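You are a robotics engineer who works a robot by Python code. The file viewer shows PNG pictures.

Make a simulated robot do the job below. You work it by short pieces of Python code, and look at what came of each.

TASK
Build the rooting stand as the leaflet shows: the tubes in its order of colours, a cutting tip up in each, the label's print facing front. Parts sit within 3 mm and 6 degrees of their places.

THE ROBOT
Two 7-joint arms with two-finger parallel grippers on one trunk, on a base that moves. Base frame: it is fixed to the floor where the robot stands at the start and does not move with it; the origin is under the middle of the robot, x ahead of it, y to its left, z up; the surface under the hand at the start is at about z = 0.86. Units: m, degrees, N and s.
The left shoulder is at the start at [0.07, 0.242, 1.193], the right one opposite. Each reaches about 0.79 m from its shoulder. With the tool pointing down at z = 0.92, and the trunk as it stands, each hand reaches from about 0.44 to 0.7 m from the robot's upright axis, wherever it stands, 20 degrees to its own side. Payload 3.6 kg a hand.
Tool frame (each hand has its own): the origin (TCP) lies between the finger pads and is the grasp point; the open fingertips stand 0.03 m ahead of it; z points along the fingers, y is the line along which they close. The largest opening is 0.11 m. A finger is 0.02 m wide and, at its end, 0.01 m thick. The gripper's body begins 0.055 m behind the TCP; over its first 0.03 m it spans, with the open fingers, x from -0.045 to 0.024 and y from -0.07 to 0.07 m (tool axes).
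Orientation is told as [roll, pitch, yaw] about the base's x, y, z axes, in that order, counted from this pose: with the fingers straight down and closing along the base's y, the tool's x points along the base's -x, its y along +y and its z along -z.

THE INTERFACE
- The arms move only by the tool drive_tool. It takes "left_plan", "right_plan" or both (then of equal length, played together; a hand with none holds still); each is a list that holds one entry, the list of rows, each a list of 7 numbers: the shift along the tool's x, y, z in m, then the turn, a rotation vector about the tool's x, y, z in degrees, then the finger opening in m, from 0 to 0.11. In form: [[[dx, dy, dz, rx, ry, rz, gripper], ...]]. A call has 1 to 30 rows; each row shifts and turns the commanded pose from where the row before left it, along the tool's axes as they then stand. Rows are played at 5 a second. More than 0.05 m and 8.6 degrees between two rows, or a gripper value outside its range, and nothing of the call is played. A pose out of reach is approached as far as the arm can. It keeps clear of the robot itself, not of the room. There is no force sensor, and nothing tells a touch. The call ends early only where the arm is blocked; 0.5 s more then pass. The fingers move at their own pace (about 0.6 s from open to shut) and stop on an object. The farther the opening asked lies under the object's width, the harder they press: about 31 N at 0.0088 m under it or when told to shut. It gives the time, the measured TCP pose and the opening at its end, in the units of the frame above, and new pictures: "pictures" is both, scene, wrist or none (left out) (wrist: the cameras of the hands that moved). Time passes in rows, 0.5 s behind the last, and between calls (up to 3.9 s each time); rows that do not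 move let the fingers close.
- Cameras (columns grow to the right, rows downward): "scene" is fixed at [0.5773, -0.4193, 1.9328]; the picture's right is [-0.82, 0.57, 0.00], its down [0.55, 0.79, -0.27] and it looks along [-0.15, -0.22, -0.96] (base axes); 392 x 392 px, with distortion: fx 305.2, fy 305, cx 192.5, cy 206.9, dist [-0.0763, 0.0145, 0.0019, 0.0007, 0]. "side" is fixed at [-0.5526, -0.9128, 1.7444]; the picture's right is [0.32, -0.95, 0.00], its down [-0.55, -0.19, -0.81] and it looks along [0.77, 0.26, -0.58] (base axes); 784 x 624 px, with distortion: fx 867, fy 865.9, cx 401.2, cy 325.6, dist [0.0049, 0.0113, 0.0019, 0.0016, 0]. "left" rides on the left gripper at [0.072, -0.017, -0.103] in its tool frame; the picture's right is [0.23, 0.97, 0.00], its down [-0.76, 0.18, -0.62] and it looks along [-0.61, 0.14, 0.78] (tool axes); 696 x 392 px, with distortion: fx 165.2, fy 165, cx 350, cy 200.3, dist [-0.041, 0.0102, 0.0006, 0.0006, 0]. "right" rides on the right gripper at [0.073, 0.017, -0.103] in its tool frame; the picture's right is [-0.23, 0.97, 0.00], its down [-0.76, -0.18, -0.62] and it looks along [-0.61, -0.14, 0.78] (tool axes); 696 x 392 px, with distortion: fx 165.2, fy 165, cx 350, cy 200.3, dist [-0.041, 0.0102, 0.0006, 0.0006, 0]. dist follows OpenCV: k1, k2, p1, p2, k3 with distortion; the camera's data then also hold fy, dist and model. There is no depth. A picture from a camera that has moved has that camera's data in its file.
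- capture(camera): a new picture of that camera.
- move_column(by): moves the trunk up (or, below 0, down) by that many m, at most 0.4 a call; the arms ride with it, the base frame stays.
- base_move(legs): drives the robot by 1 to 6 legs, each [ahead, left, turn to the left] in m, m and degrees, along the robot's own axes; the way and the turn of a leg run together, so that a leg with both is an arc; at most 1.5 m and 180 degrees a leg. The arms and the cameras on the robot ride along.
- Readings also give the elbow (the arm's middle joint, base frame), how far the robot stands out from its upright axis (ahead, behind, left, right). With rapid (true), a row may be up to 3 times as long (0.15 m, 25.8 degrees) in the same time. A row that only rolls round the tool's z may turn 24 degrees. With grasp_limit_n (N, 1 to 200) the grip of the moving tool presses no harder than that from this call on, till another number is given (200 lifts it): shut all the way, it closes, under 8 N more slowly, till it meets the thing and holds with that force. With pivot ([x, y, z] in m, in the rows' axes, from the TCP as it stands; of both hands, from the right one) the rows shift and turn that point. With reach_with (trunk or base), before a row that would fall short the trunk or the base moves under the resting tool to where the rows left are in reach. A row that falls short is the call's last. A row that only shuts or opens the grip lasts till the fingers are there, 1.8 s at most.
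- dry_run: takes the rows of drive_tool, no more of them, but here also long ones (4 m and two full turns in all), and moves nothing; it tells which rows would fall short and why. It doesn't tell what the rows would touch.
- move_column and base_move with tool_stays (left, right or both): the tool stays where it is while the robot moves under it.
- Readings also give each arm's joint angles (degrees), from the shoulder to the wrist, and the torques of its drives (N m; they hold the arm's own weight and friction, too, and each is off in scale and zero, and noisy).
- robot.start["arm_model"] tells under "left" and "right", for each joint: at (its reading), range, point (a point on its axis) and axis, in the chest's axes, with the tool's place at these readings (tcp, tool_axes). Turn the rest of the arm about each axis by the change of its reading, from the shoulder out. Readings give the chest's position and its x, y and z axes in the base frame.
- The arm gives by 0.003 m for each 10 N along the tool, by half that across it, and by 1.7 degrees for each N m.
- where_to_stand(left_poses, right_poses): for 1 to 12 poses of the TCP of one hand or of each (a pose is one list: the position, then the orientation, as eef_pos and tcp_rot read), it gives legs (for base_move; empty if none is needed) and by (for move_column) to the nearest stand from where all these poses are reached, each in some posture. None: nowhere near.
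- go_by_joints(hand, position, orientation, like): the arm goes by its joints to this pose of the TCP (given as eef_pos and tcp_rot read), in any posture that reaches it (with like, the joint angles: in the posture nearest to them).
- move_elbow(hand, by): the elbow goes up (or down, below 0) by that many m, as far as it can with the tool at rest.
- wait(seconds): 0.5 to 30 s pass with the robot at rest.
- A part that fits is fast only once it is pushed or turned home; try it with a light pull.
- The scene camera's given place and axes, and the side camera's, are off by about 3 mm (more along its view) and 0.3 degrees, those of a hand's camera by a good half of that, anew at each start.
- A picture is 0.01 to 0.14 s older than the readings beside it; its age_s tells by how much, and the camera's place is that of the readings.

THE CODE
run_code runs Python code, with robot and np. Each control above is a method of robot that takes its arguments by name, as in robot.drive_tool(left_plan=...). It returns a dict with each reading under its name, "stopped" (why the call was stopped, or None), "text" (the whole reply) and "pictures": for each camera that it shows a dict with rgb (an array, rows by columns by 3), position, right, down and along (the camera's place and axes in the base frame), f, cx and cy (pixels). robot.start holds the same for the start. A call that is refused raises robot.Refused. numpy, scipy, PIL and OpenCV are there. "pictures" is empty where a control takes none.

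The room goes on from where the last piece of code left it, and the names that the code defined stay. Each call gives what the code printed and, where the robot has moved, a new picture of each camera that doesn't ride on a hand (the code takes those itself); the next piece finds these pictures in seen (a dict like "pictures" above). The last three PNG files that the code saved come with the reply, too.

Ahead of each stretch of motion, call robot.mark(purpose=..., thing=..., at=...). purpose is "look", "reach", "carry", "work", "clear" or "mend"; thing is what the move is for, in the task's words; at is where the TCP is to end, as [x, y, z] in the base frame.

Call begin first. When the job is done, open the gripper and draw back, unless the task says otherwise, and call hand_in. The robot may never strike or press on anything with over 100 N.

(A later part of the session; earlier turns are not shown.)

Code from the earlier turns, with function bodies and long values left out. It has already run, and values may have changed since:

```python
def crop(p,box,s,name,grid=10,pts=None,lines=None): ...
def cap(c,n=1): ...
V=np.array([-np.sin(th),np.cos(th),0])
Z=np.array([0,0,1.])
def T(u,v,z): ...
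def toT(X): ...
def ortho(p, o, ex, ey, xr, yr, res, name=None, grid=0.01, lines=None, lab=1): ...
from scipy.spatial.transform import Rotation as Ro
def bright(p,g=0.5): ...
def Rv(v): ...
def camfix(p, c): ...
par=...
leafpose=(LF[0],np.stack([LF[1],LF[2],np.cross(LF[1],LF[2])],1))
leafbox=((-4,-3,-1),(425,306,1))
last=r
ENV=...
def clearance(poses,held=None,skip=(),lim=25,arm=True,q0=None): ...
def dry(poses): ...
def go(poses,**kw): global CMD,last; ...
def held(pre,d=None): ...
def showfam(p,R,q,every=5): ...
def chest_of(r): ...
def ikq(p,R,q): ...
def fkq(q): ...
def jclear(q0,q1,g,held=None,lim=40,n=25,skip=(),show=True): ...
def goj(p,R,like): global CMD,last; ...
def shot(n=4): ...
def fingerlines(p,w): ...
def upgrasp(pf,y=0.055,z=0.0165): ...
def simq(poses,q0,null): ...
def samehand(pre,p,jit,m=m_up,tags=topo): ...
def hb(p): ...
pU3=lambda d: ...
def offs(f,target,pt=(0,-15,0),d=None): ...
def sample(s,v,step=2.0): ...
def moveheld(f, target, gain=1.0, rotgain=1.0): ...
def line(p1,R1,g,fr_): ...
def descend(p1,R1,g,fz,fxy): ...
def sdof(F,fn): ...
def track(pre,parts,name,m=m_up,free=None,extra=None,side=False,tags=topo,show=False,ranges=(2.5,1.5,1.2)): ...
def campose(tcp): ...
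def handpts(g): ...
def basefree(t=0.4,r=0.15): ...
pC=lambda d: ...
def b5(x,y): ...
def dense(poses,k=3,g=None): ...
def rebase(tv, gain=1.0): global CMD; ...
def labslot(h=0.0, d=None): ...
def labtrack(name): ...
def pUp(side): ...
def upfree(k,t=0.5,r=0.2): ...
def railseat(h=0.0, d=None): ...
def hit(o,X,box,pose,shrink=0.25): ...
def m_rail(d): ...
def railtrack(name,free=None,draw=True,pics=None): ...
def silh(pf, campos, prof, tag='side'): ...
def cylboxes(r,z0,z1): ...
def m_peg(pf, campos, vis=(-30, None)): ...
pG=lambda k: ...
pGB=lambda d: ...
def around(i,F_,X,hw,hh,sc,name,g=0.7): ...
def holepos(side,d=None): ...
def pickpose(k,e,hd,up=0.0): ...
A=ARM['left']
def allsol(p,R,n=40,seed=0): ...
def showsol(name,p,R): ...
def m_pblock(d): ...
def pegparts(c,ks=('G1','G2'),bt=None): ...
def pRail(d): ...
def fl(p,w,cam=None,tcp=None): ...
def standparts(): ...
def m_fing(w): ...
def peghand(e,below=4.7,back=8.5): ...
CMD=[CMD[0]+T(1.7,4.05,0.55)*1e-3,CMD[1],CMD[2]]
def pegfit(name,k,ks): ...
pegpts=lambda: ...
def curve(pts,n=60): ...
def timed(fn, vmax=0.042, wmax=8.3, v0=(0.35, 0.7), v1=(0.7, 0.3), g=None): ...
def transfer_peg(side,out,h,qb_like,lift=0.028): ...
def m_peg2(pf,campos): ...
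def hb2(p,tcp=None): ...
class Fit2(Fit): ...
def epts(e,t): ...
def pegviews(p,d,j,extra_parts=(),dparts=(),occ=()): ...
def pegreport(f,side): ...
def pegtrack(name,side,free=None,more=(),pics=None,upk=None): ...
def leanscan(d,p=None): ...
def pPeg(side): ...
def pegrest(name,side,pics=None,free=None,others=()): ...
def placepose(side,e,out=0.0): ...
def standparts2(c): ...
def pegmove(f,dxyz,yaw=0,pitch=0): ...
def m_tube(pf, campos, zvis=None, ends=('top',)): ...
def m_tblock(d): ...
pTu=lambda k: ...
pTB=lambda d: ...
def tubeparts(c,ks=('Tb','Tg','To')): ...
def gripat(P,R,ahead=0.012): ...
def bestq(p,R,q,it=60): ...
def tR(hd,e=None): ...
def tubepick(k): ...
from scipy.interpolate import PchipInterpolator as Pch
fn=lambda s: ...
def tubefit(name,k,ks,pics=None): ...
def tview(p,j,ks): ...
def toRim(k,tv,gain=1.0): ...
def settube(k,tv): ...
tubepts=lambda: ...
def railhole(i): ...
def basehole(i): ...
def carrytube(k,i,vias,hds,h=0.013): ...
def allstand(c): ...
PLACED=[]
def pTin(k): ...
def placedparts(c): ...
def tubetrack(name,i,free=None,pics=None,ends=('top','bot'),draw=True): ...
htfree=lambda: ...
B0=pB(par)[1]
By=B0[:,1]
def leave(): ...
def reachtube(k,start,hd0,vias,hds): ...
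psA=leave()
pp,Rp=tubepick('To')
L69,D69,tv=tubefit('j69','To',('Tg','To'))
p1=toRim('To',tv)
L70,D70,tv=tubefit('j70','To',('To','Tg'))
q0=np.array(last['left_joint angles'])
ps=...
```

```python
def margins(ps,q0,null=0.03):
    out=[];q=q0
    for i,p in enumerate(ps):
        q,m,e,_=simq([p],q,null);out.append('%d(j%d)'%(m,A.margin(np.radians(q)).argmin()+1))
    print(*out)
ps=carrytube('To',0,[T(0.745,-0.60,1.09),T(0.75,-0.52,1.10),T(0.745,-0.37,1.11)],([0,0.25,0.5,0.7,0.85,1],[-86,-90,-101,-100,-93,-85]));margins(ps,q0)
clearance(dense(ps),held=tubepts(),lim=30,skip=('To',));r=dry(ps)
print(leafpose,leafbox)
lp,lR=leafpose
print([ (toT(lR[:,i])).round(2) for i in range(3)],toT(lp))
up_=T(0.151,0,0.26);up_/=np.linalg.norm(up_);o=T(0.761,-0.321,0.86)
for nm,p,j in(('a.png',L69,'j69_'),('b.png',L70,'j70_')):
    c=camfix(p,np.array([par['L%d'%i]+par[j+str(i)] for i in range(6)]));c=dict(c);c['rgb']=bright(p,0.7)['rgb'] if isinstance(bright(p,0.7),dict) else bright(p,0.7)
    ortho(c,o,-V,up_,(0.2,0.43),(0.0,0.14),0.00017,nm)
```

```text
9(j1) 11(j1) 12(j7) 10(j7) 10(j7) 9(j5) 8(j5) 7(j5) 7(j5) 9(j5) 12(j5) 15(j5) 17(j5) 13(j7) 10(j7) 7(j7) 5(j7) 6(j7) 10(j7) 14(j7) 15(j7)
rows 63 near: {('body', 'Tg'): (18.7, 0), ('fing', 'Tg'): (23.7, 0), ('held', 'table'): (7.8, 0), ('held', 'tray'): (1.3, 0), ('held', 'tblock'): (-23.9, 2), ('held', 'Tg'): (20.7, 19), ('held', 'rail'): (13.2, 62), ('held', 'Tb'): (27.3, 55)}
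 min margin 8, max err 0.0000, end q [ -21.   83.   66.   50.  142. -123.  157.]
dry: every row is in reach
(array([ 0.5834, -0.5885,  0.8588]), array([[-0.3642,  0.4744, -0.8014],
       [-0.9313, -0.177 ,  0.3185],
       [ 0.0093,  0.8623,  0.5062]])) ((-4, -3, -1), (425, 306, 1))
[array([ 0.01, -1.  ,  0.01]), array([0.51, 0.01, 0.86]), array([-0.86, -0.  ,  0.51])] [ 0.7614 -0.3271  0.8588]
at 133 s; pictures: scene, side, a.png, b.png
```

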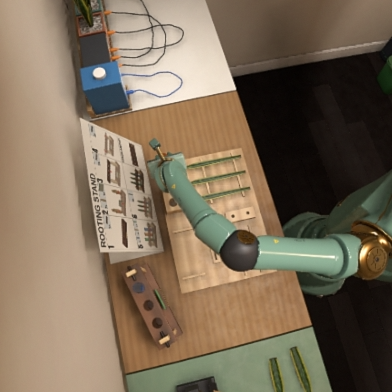

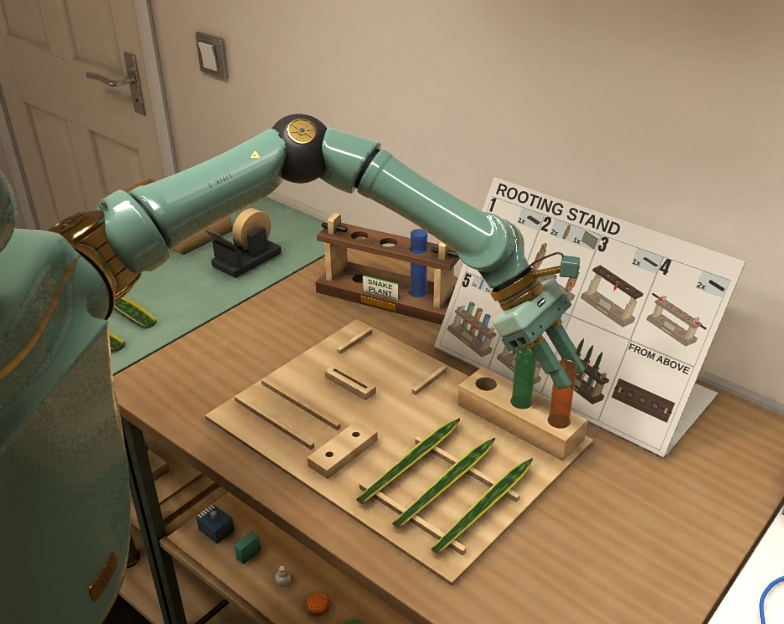

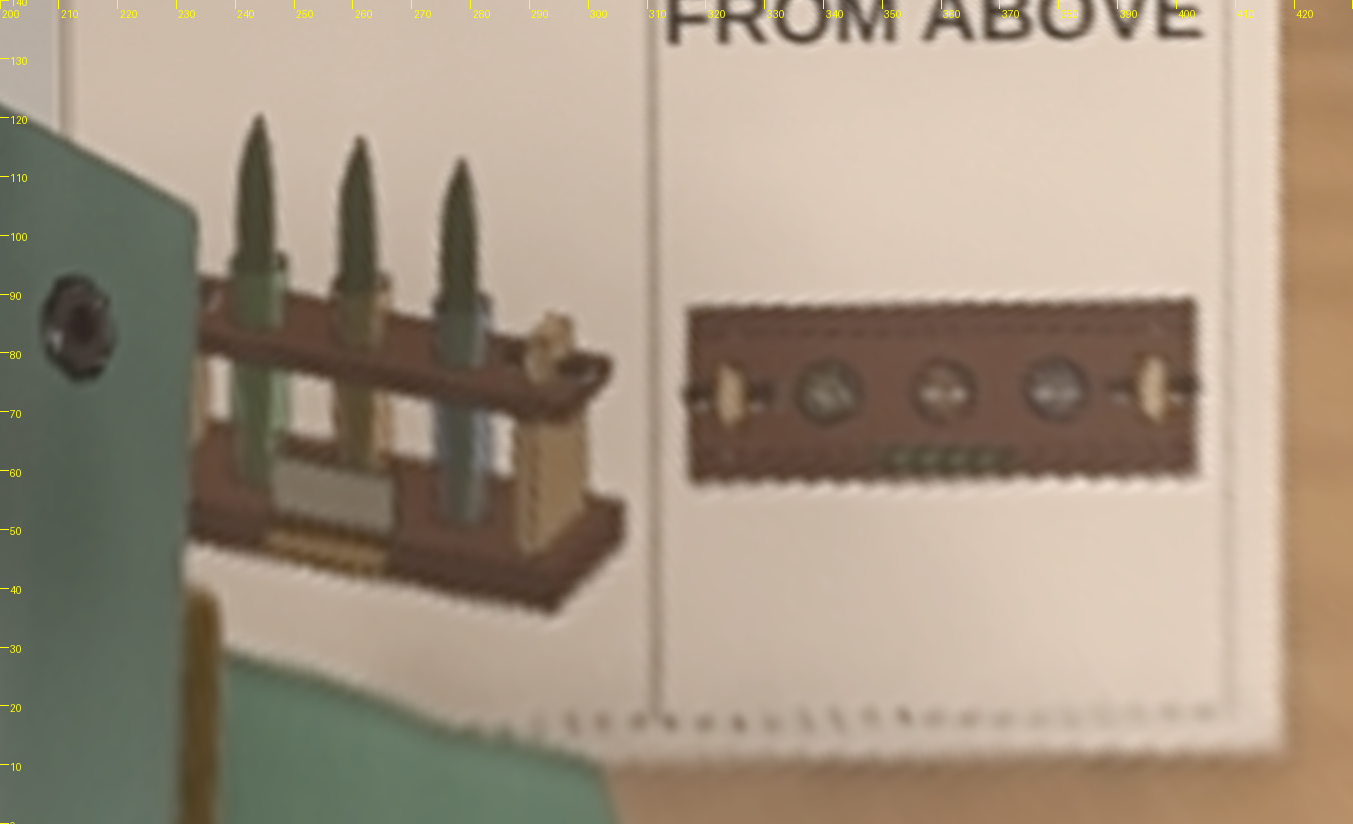

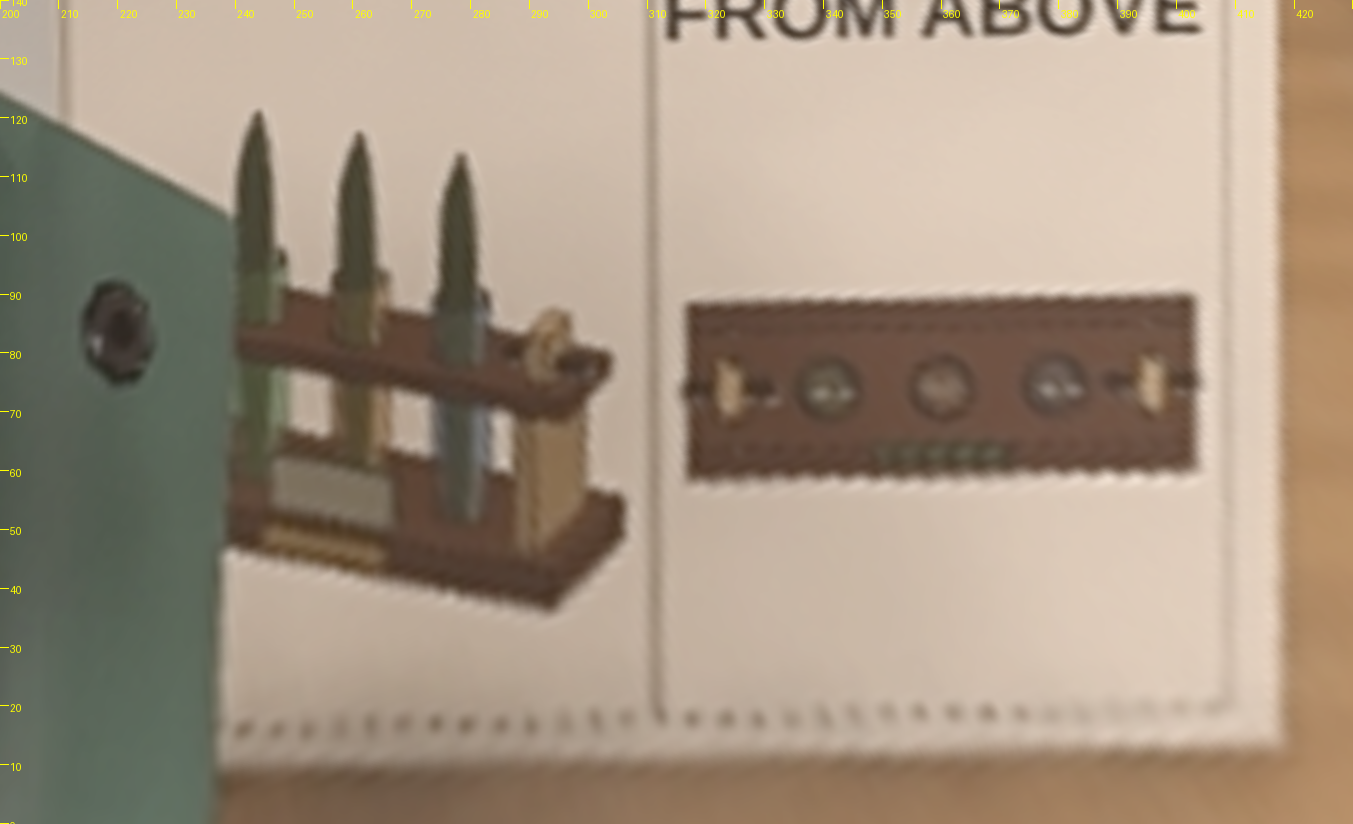

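```python
robot.mark(purpose='carry',thing='orange tube',at=[float(x) for x in ps[-1][0]-Z*0.12])
go(ps)
F,f,L71,D71=tubetrack('j71',0,{**htfree(),'TRx':(None,0.4),'TRy':(None,0.4)})
```

```text
t=138.8 stopped: None | tcpT [ 834.4 -149.9 1132.7] err [ 1.  -0.9 -0.3] [0.1  0.01 0.1 ] w 0.0291 q [-16.1, 82.6, 62.6, 49.4, 140.8, -123.2, 157.6] tq [2.42, 26.4, 6.12, 3.45, 0.81, 0.84, -0.02] el [ 0.55 -0.01  1.18] chest z 1.199
j71_0=0.55(0.39) j71_1=-0.38(0.32) j71_2=-0.11(0.33) j71_3=-0.07(0.06) j71_4=0.14(0.08) j71_5=0.06(0.08) HTx=3.16(0.17) HTz=9.12(0.31) HTy=0.01(0.12) HTa=0.10(0.24) HTb=-0.04(0.18) HTc=0.09(0.26) TRx=-0.06(0.09) TRy=-0.05(0.09) [(213, 0.25), (774, 0.16)]
foot-railhole [ 1.14 -0.44 13.11] foot-basehole [  1.41  -0.64 105.03] axis at rail [ 1.13 -0.47] lean [0.07 0.12] rim z 1126.9
seen-cmd [ 1.39  0.07 -1.21] finger corner over rail 128.4
at 139 s; pictures: scene, side, a.png, b.png
```

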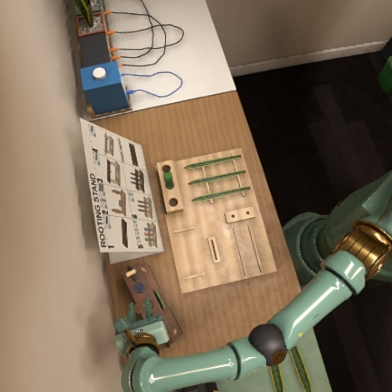

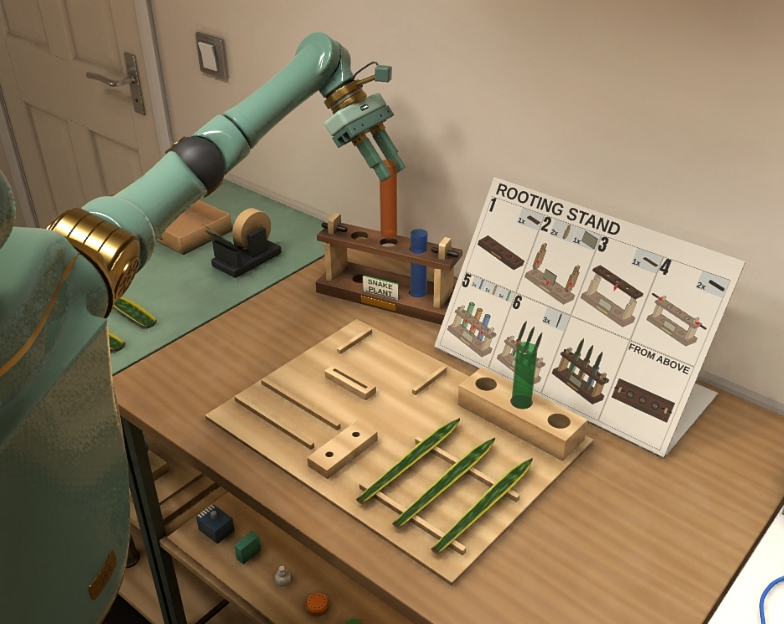

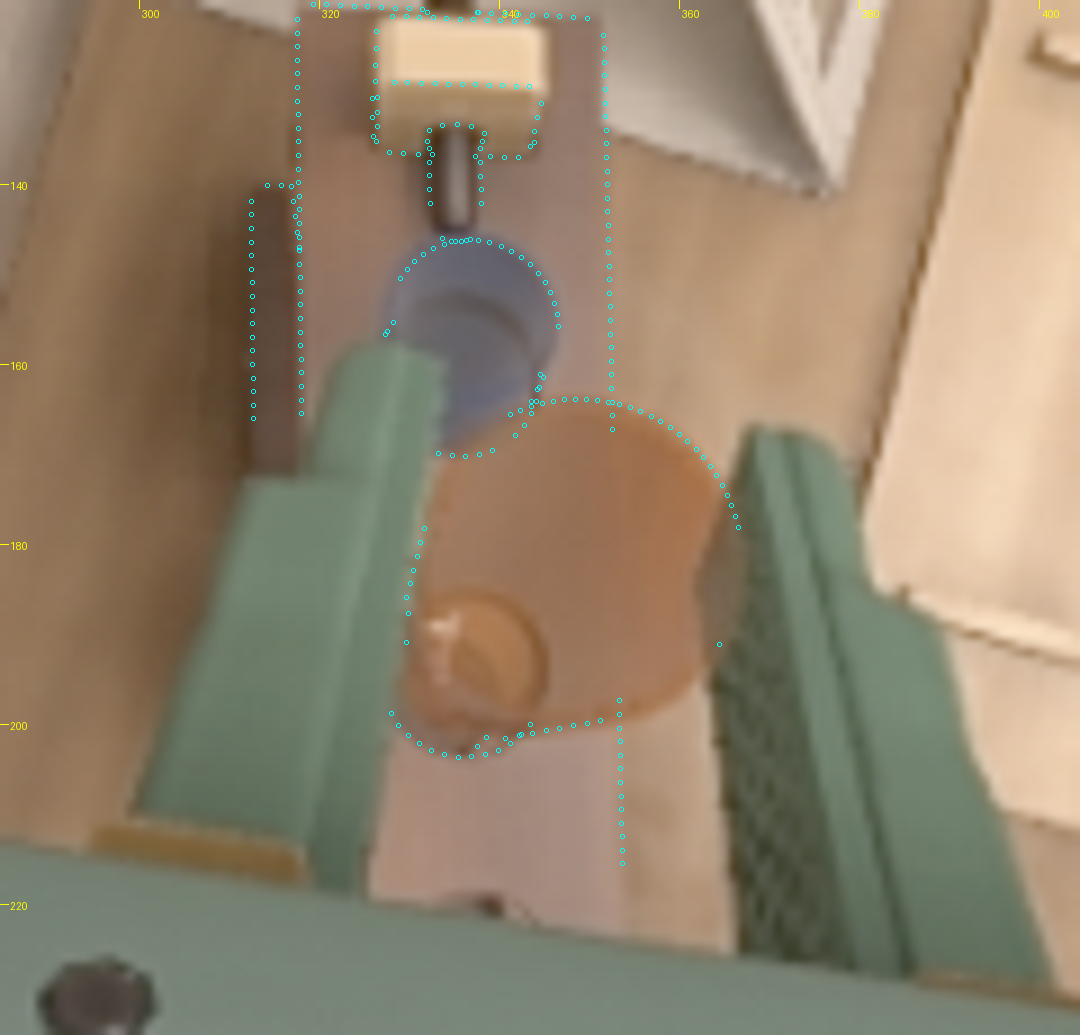

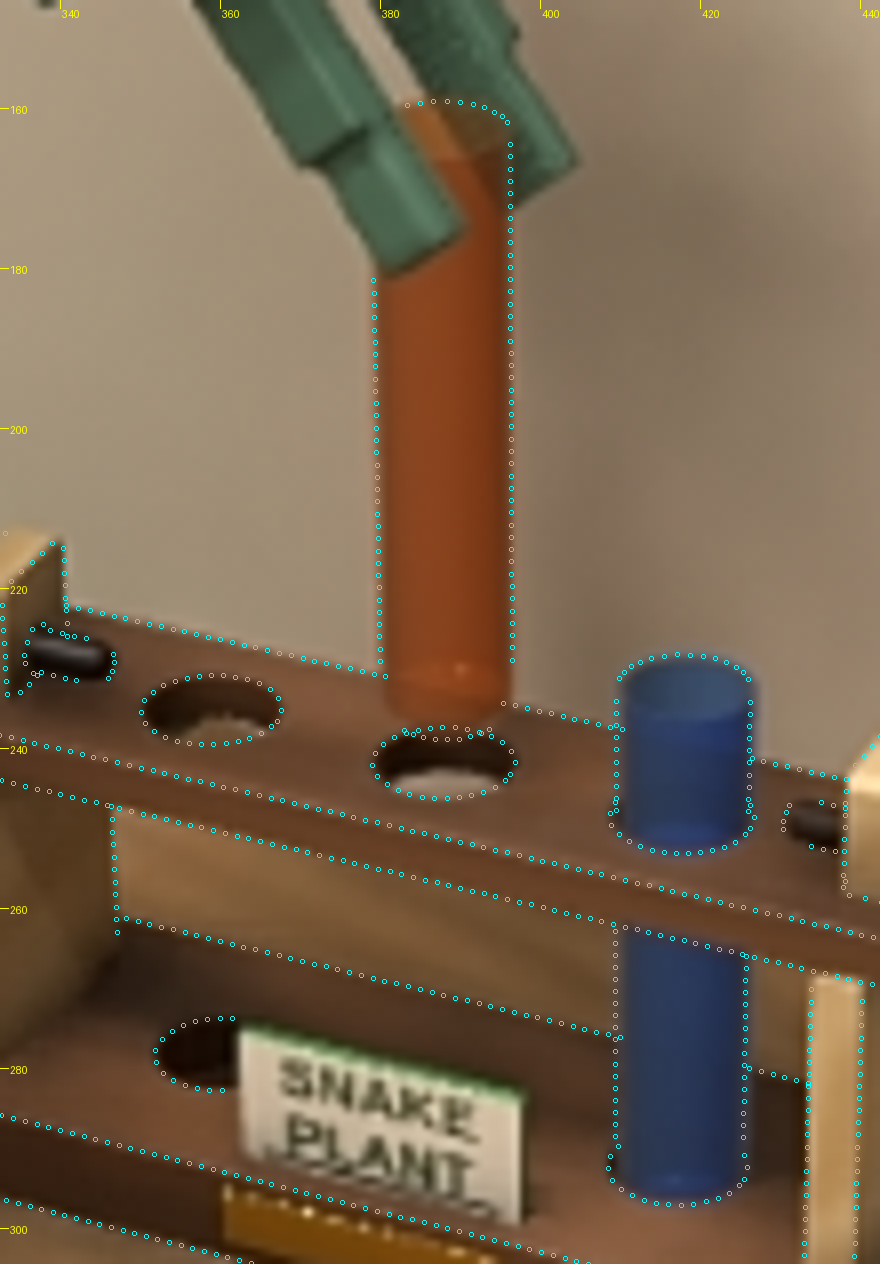

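```python
p1=CMD[0]+B0@np.array([0.2,0.7,-98])*1e-3
go(descend(p1,CMD[1],0.0,[0.04,0.11,0.21,0.37,0.57,0.76,0.91,1.0],[0.5,1,1,1,1,1,1,1]))
tbfree={'TbPx':(None,1),'TbPy':(None,1),'TbPa':(None,0.5),'TbPb':(None,0.5)}
F,f,L72,D72=tubetrack('j72',0,{'TRx':(None,1),'TRy':(None,0.6),'ULb':(None,0.6),'URb':(None,0.6),'HTb':(None,0.4),**tbfree},ends=('top',))
```

```text
t=140.9 stopped: None | tcpT [ 834.3 -149.8 1035.1] err [ 0.1 -0.8  0.1] [0.1  0.01 0.1 ] w 0.0291 q [-20.4, 74.8, 55.1, 53.1, 137.0, -107.6, 143.7] tq [2.4, 25.3, 7.42, 2.97, 0.85, 0.48, 0.0] el [ 0.54 -0.    1.13] chest z 1.1965
j72_0=0.46(0.29) j72_1=-0.03(0.26) j72_2=0.60(0.18) j72_3=-0.05(0.07) j72_4=0.08(0.08) j72_5=0.10(0.07) TRx=0.02(0.10) TRy=-0.37(0.08) ULb=0.14(0.05) URb=0.11(0.03) HTb=-0.93(0.18) TbPx=0.87(0.34) TbPy=-0.65(0.59) TbPa=-0.10(0.30) TbPb=0.36(0.18) [(328, 0.2), (708, 0.17)]
foot-railhole [ -1.37  -0.53 -84.26] foot-basehole [-1.   -1.05  7.67] axis at rail [ 0.07 -0.82] lean [ 0.98 -0.2 ] rim z 1029.5
seen-cmd [ 1.02 -1.81 -0.59] finger corner over rail 31.0
at 141 s; pictures: scene, side, a.png, b.png
```

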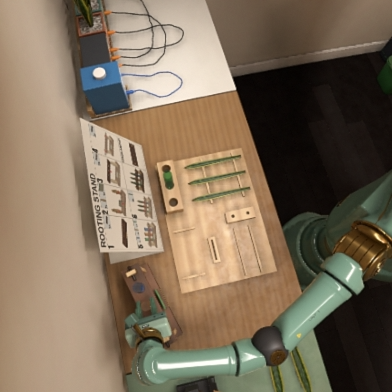

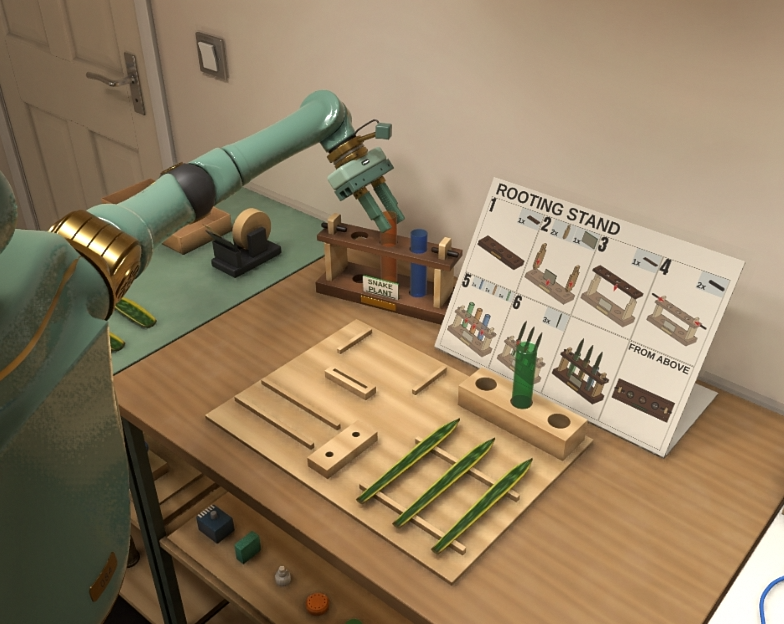

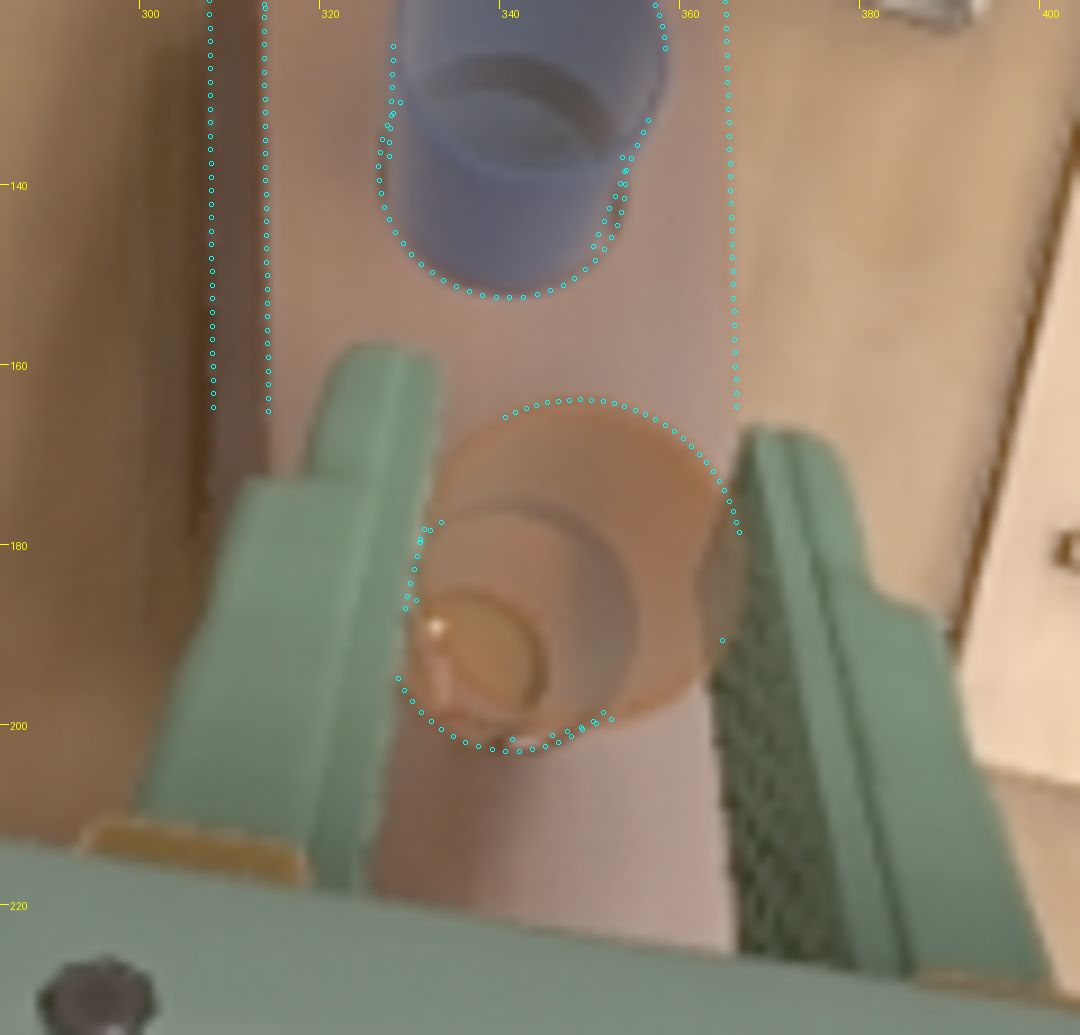

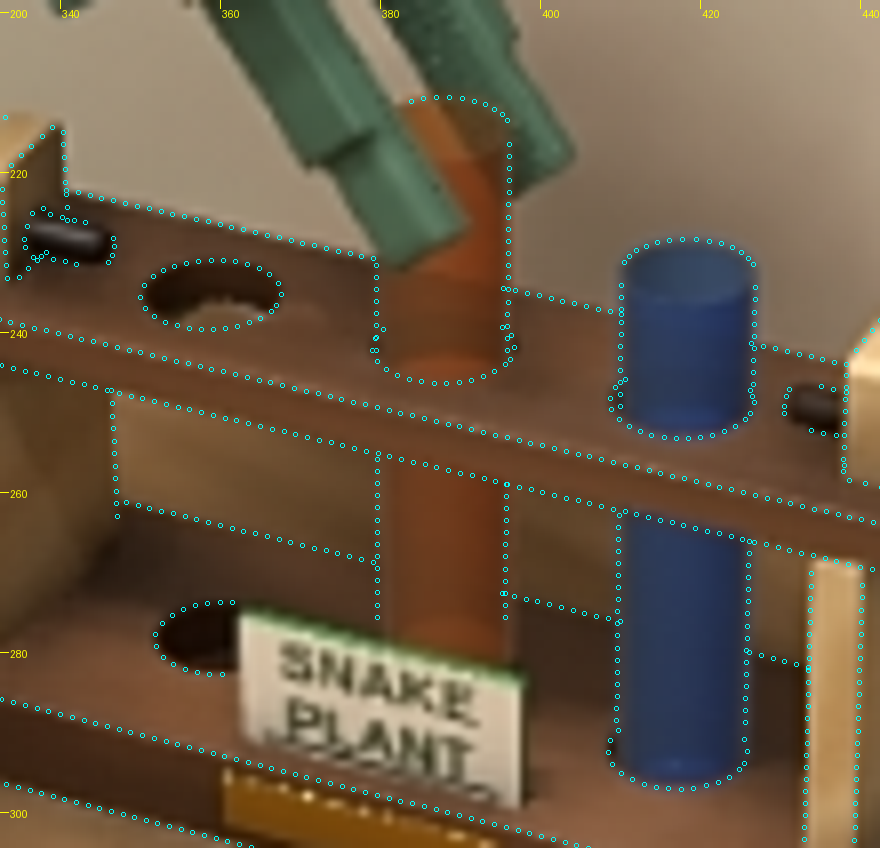

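```python
par['HTb']=-0.05
p1=CMD[0]+B0@np.array([-0.3,0.8,-24.0])*1e-3
go(descend(p1,CMD[1],0.0,[0.2,0.5,0.78,0.94,1.0],[0.6,1,1,1,1]))
F,f,L73,D73=tubetrack('j73',0,{'TRx':(None,1),'TRy':(None,0.6),'HTx':(None,0.5),'HTz':(None,0.5)},ends=('top',))
```

```text
t=142.6 stopped: None | tcpT [ 835.6 -149.1 1012.3] err [ 0.8 -0.6  1.3] [-0.1  -0.01 -0.1 ] w 0.0291 q [-18.6, 74.0, 50.2, 51.3, 136.9, -104.2, 139.4] tq [1.87, 22.31, 6.37, 2.79, 0.08, 0.24, 0.03] el [0.54 0.   1.13] chest z 1.1962
j73_0=0.86(0.23) j73_1=0.39(0.22) j73_2=0.87(0.18) j73_3=-0.03(0.07) j73_4=0.11(0.07) j73_5=0.09(0.06) TRx=0.14(0.08) TRy=-0.28(0.07) HTx=3.14(0.15) HTz=8.68(0.24) [(375, 0.23), (703, 0.17)]
foot-railhole [   0.8     0.22 -106.64] foot-basehole [  1.3   -0.22 -14.72] axis at rail [0.52 0.42] lean [-0.15  0.11] rim z 1007.2
seen-cmd [ 1.12 -1.07  0.68] finger corner over rail 8.3
at 143 s; pictures: scene, side, a.png, b.png
```

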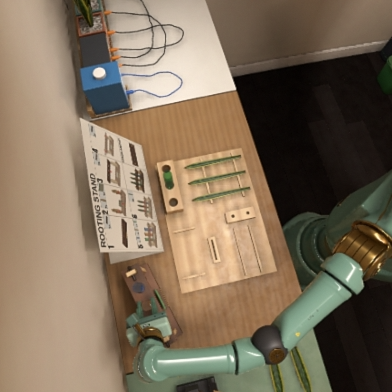

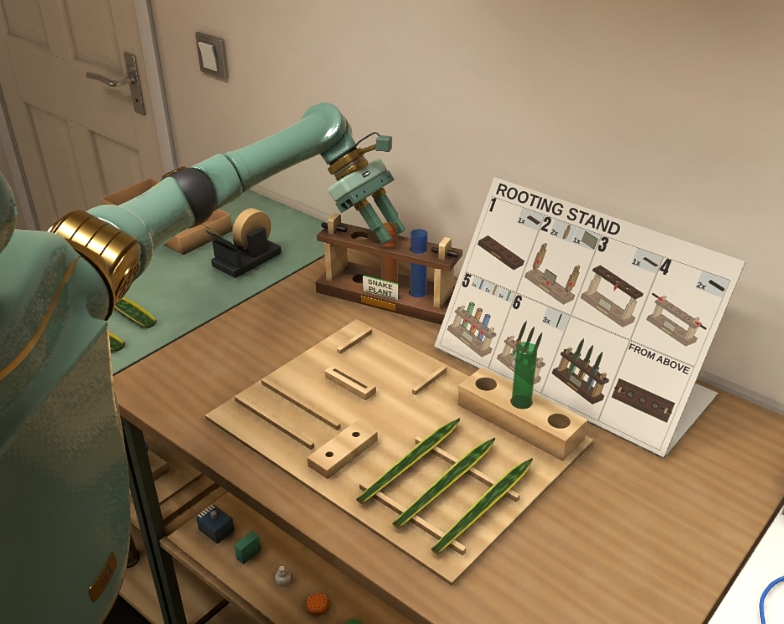

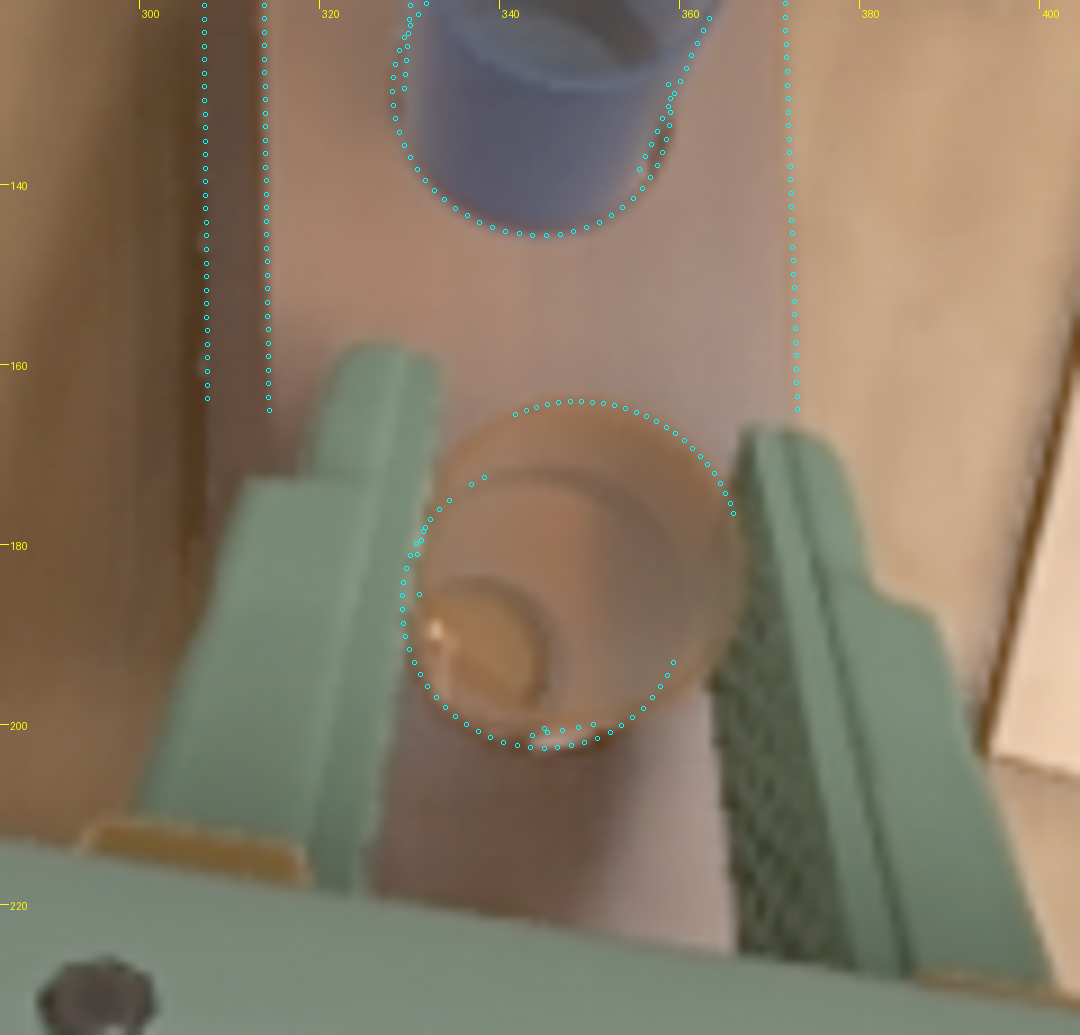

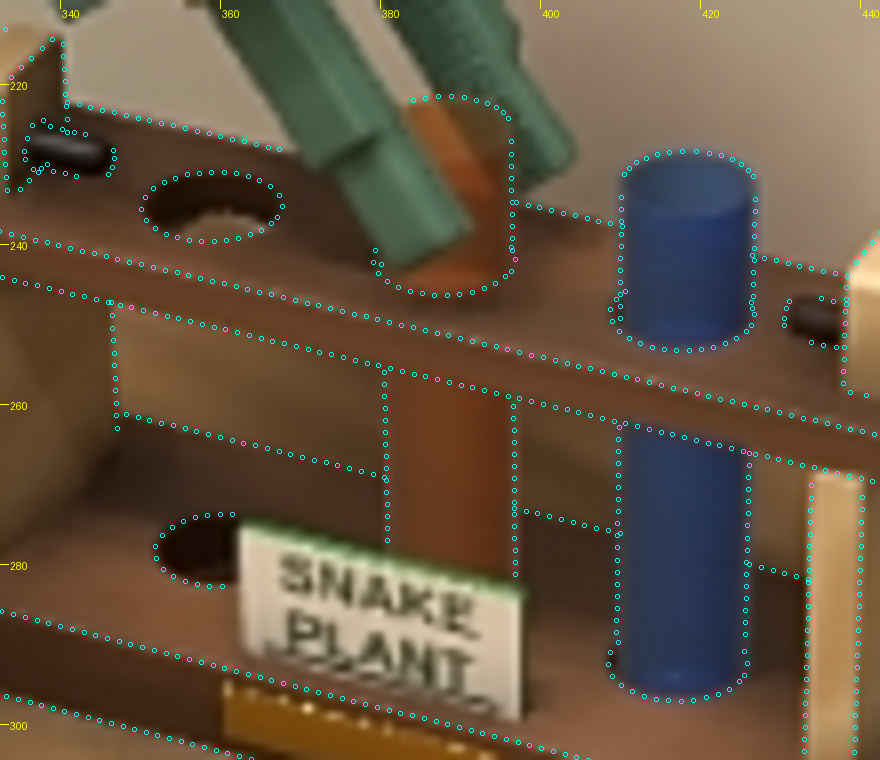

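```python
par.update(ToPh=124.8,ToPx=1.0,ToPy=-0.1);PLACED.append('To')
ENV['To']=(((-14.5,-14.5,-140),(14.5,14.5,0)),pTin('To')(par))
q0=np.array(last['left_joint angles'])
psA=leave();ps=reachtube('Tg',psA[-1],-85,[T(0.75,-0.28,1.065),T(0.705,-0.42,1.065)],([0,0.4,0.7,1],[-85,-99,-97,-91]))
clearance(dense(psA+ps),lim=25);margins(psA+ps,q0);r=dry(psA+ps)
if 'every row' in r['text']:
    robot.mark(purpose='clear',thing='orange tube',at=[float(x) for x in psA[-1][0]])
    go(psA);L74=shot();D74=cap('side',6)
    robot.mark(purpose='reach',thing='green tube',at=[float(x) for x in tubepick('Tg')[0]])
    go(ps)
    L75,D75,tv=tubefit('j75','Tg',('Tg',))
    crop(D75,(305,195,470,325),8,'c.png')
```

```text
rows 51 near: {('fing', 'rail'): (8.3, 0), ('fing', 'Tb'): (22.4, 0), ('fing', 'To'): (8.0, 6), ('fing', 'Tg'): (10.7, 50)}
 min margin 16, max err 0.0000, end q [-48. 119.  33.  83. 146. -35. 150.]
28(j5) 28(j5) 28(j5) 26(j7) 21(j7) 17(j7) 16(j7) 16(j7) 16(j7) 16(j7) 17(j7) 18(j7) 20(j7) 20(j5) 19(j5) 19(j5) 18(j1)
dry: every row is in reach
t=143.9 stopped: None | tcpT [ 835.5 -146.3 1051.4] err [ 1.  -1.   0.7] [-0.1  -0.01  0.  ] w 0.0522 q [-20.7, 76.1, 57.5, 51.9, 137.9, -110.6, 145.6] tq [2.44, 24.53, 7.51, 3.2, 0.75, 0.46, 0.04] el [0.54 0.   1.14] chest z 1.1962
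t=147.0 stopped: None | tcpT [ 694.4 -528.1 1016.4] err [ 0.2 -0.4 -2. ] [ 0.2   0.3  -0.06] w 0.0522 q [-47.9, 118.6, 32.9, 83.1, 146.1, -35.8, 150.1] tq [9.36, 8.91, 8.38, -1.23, 0.18, 0.68, 0.05] el [ 0.58 -0.16  1.27] chest z 1.1962
j75_0=0.53(0.21) j75_1=0.25(0.19) j75_2=1.51(0.34) j75_3=-0.01(0.05) j75_4=0.12(0.06) j75_5=-0.02(0.07)
views: [(198, 0.13)]
seen-cmd [-0.42 -0.04 -2.58] rim centre in tool [ 5.69 -0.46 17.46] corner under rim 19.70
at 147 s; pictures: scene, side, a.png, b.png, c.png
```

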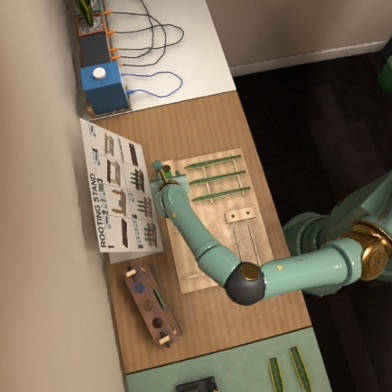

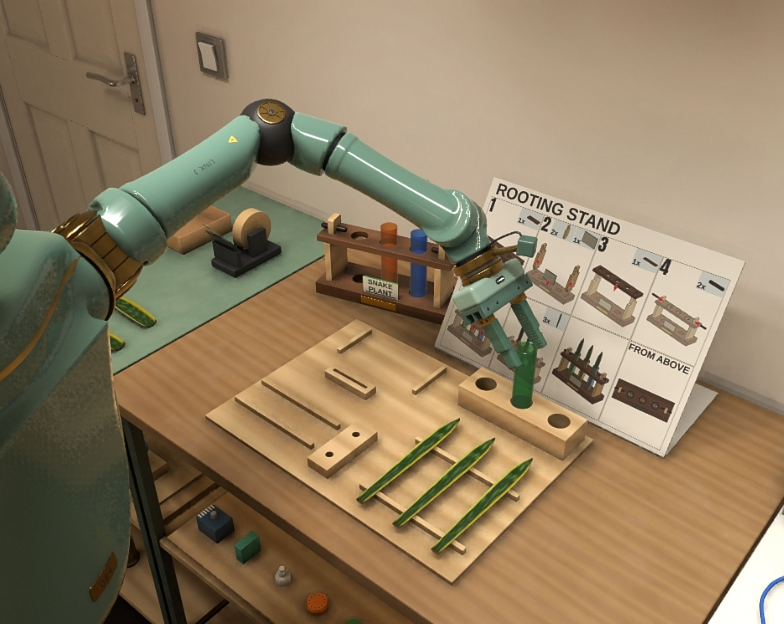

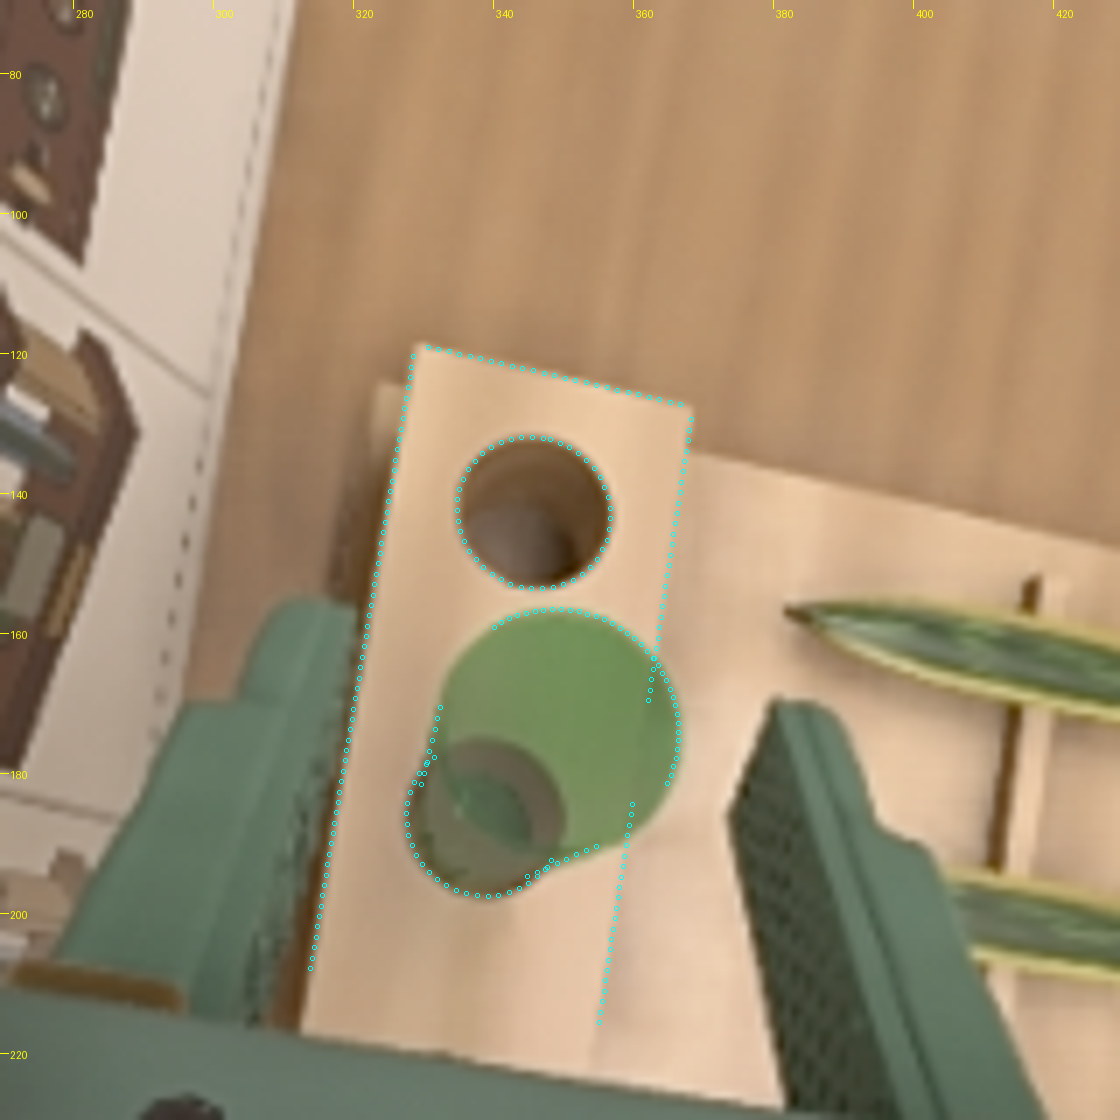

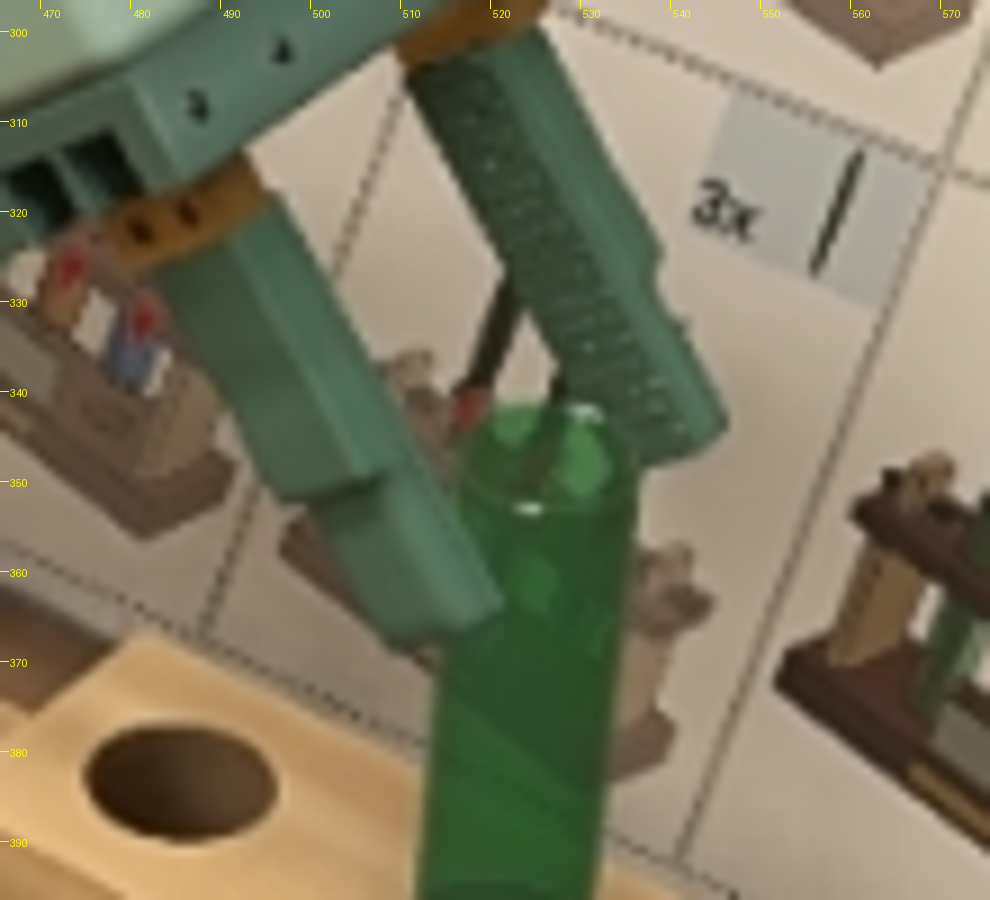

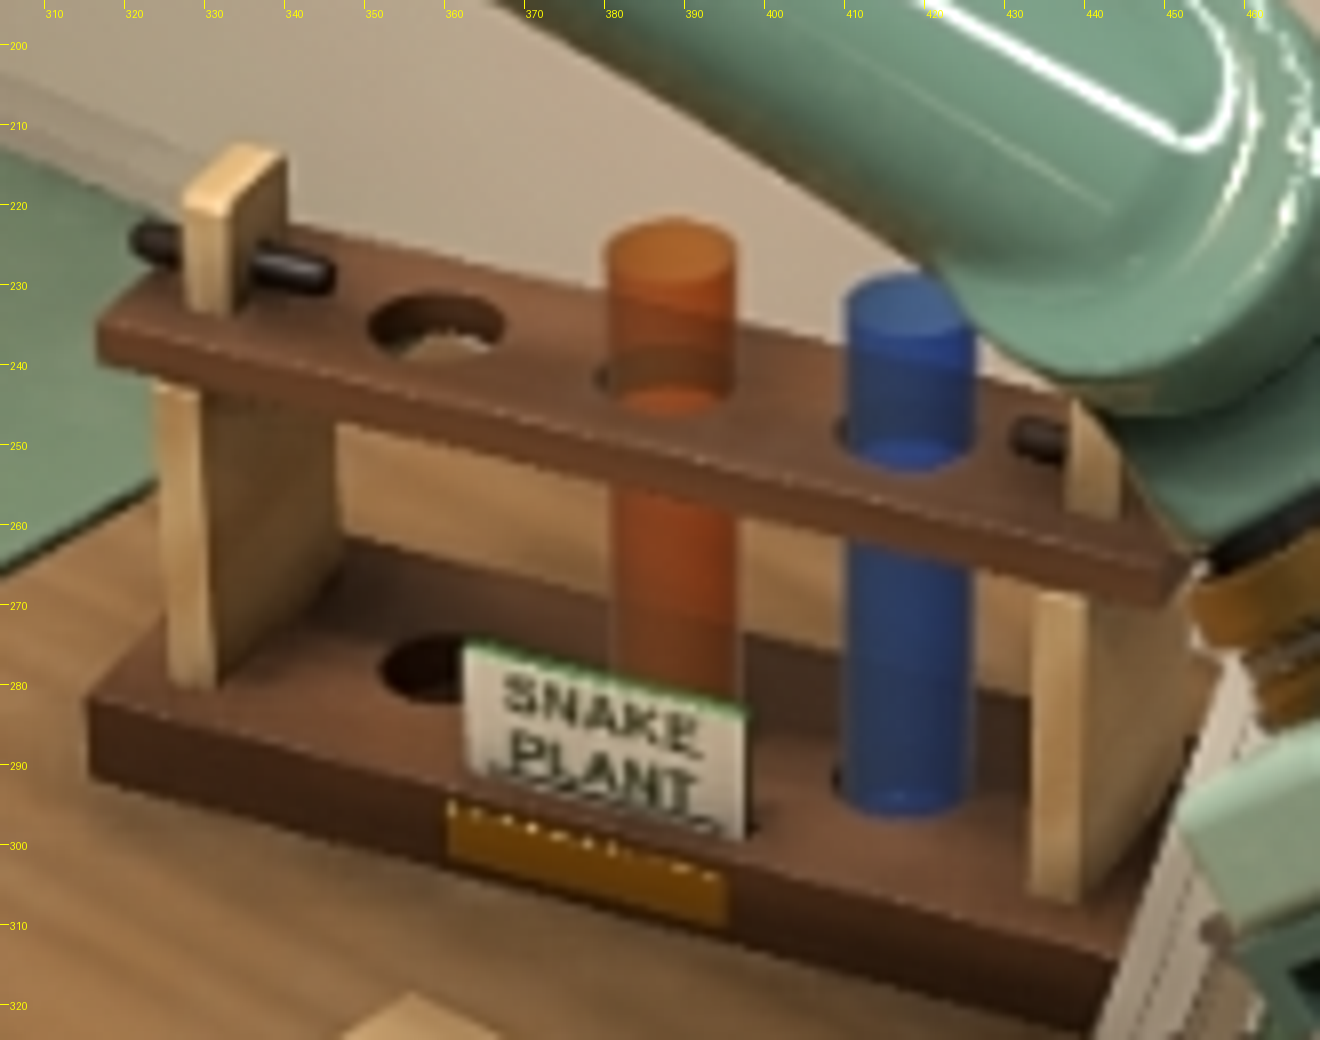

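```python
WANT=np.array([3.6,0,7.6])
p1=toRim('Tg',tv)
go(line(p1,CMD[1],0.04,[0.45,0.85,1.0])+[(p1,CMD[1],0.0)])
L76,D76,tv=tubefit('j76','Tg',('Tg',))
settube('Tg',tv);q0=np.array(last['left_joint angles'])
for vias,hds in(([T(0.73,-0.47,1.09),T(0.755,-0.28,1.085)],([0,0.2,0.5,0.75,1],[-91,-96,-100,-96,-86])),([T(0.74,-0.47,1.09),T(0.765,-0.28,1.09),T(0.76,-0.17,1.10)],([0,0.2,0.45,0.7,1],[-91,-95,-99,-97,-87]))):
    ps=carrytube('Tg',-1,vias,hds);margins(ps,q0);clearance(dense(ps),held=tubepts(),lim=30,skip=('Tg',));r=dry(ps)
```

```text
t=149.5 stopped: None | tcpT [ 695.2 -537.2 1012.8] err [ 0.7 -1.5  0.5] [ 0.  -0.   0.2] w 0.0287 q [-49.9, 119.8, 34.1, 82.0, 146.9, -34.8, 149.2] tq [9.34, 9.17, 8.81, -1.5, 0.29, 0.63, 0.02] el [ 0.58 -0.17  1.26] chest z 1.1961
j76_0=0.63(0.24) j76_1=0.24(0.18) j76_2=0.94(0.36) j76_3=-0.05(0.05) j76_4=0.08(0.06) j76_5=-0.02(0.07)
views: [(140, 0.12)]
seen-cmd [-0.44 -0.16  0.15] rim centre in tool [ 1.7  -0.02  9.6 ] corner under rim 23.04
17(j1) 17(j5) 17(j5) 16(j5) 14(j5) 13(j5) 13(j5) 15(j5) 17(j5) 18(j7) 14(j7) 11(j7) 8(j7) 5(j7) 2(j7) 1(j7) 3(j7) 7(j7) 10(j7) 12(j7)
rows 60 near: {('held', 'table'): (7.8, 0), ('held', 'tray'): (1.3, 0), ('held', 'tblock'): (-23.9, 2), ('held', 'rail'): (13.2, 59), ('held', 'To'): (28.1, 52), ('held', 'pegL'): (11.4, 59)}
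 min margin 8, max err 0.0000, end q [ -34.   79.   86.   49.  145. -134.  160.]
dry: every row is in reach
17(j1) 17(j5) 17(j5) 16(j5) 15(j5) 13(j5) 13(j5) 14(j5) 16(j5) 19(j5) 16(j7) 13(j7) 11(j7) 9(j7) 7(j7) 4(j7) 1(j7) 2(j7) 7(j7) 11(j7) 13(j7)
rows 63 near: {('held', 'table'): (7.8, 0), ('held', 'tray'): (1.3, 0), ('held', 'tblock'): (-23.9, 2), ('held', 'rail'): (13.2, 62), ('held', 'pegL'): (11.4, 62), ('held', 'To'): (29.4, 57)}
 min margin 8, max err 0.0000, end q [ -33.   80.   86.   48.  146. -135.  160.]
dry: every row is in reach
at 150 s; pictures: scene, side, a.png, b.png
```

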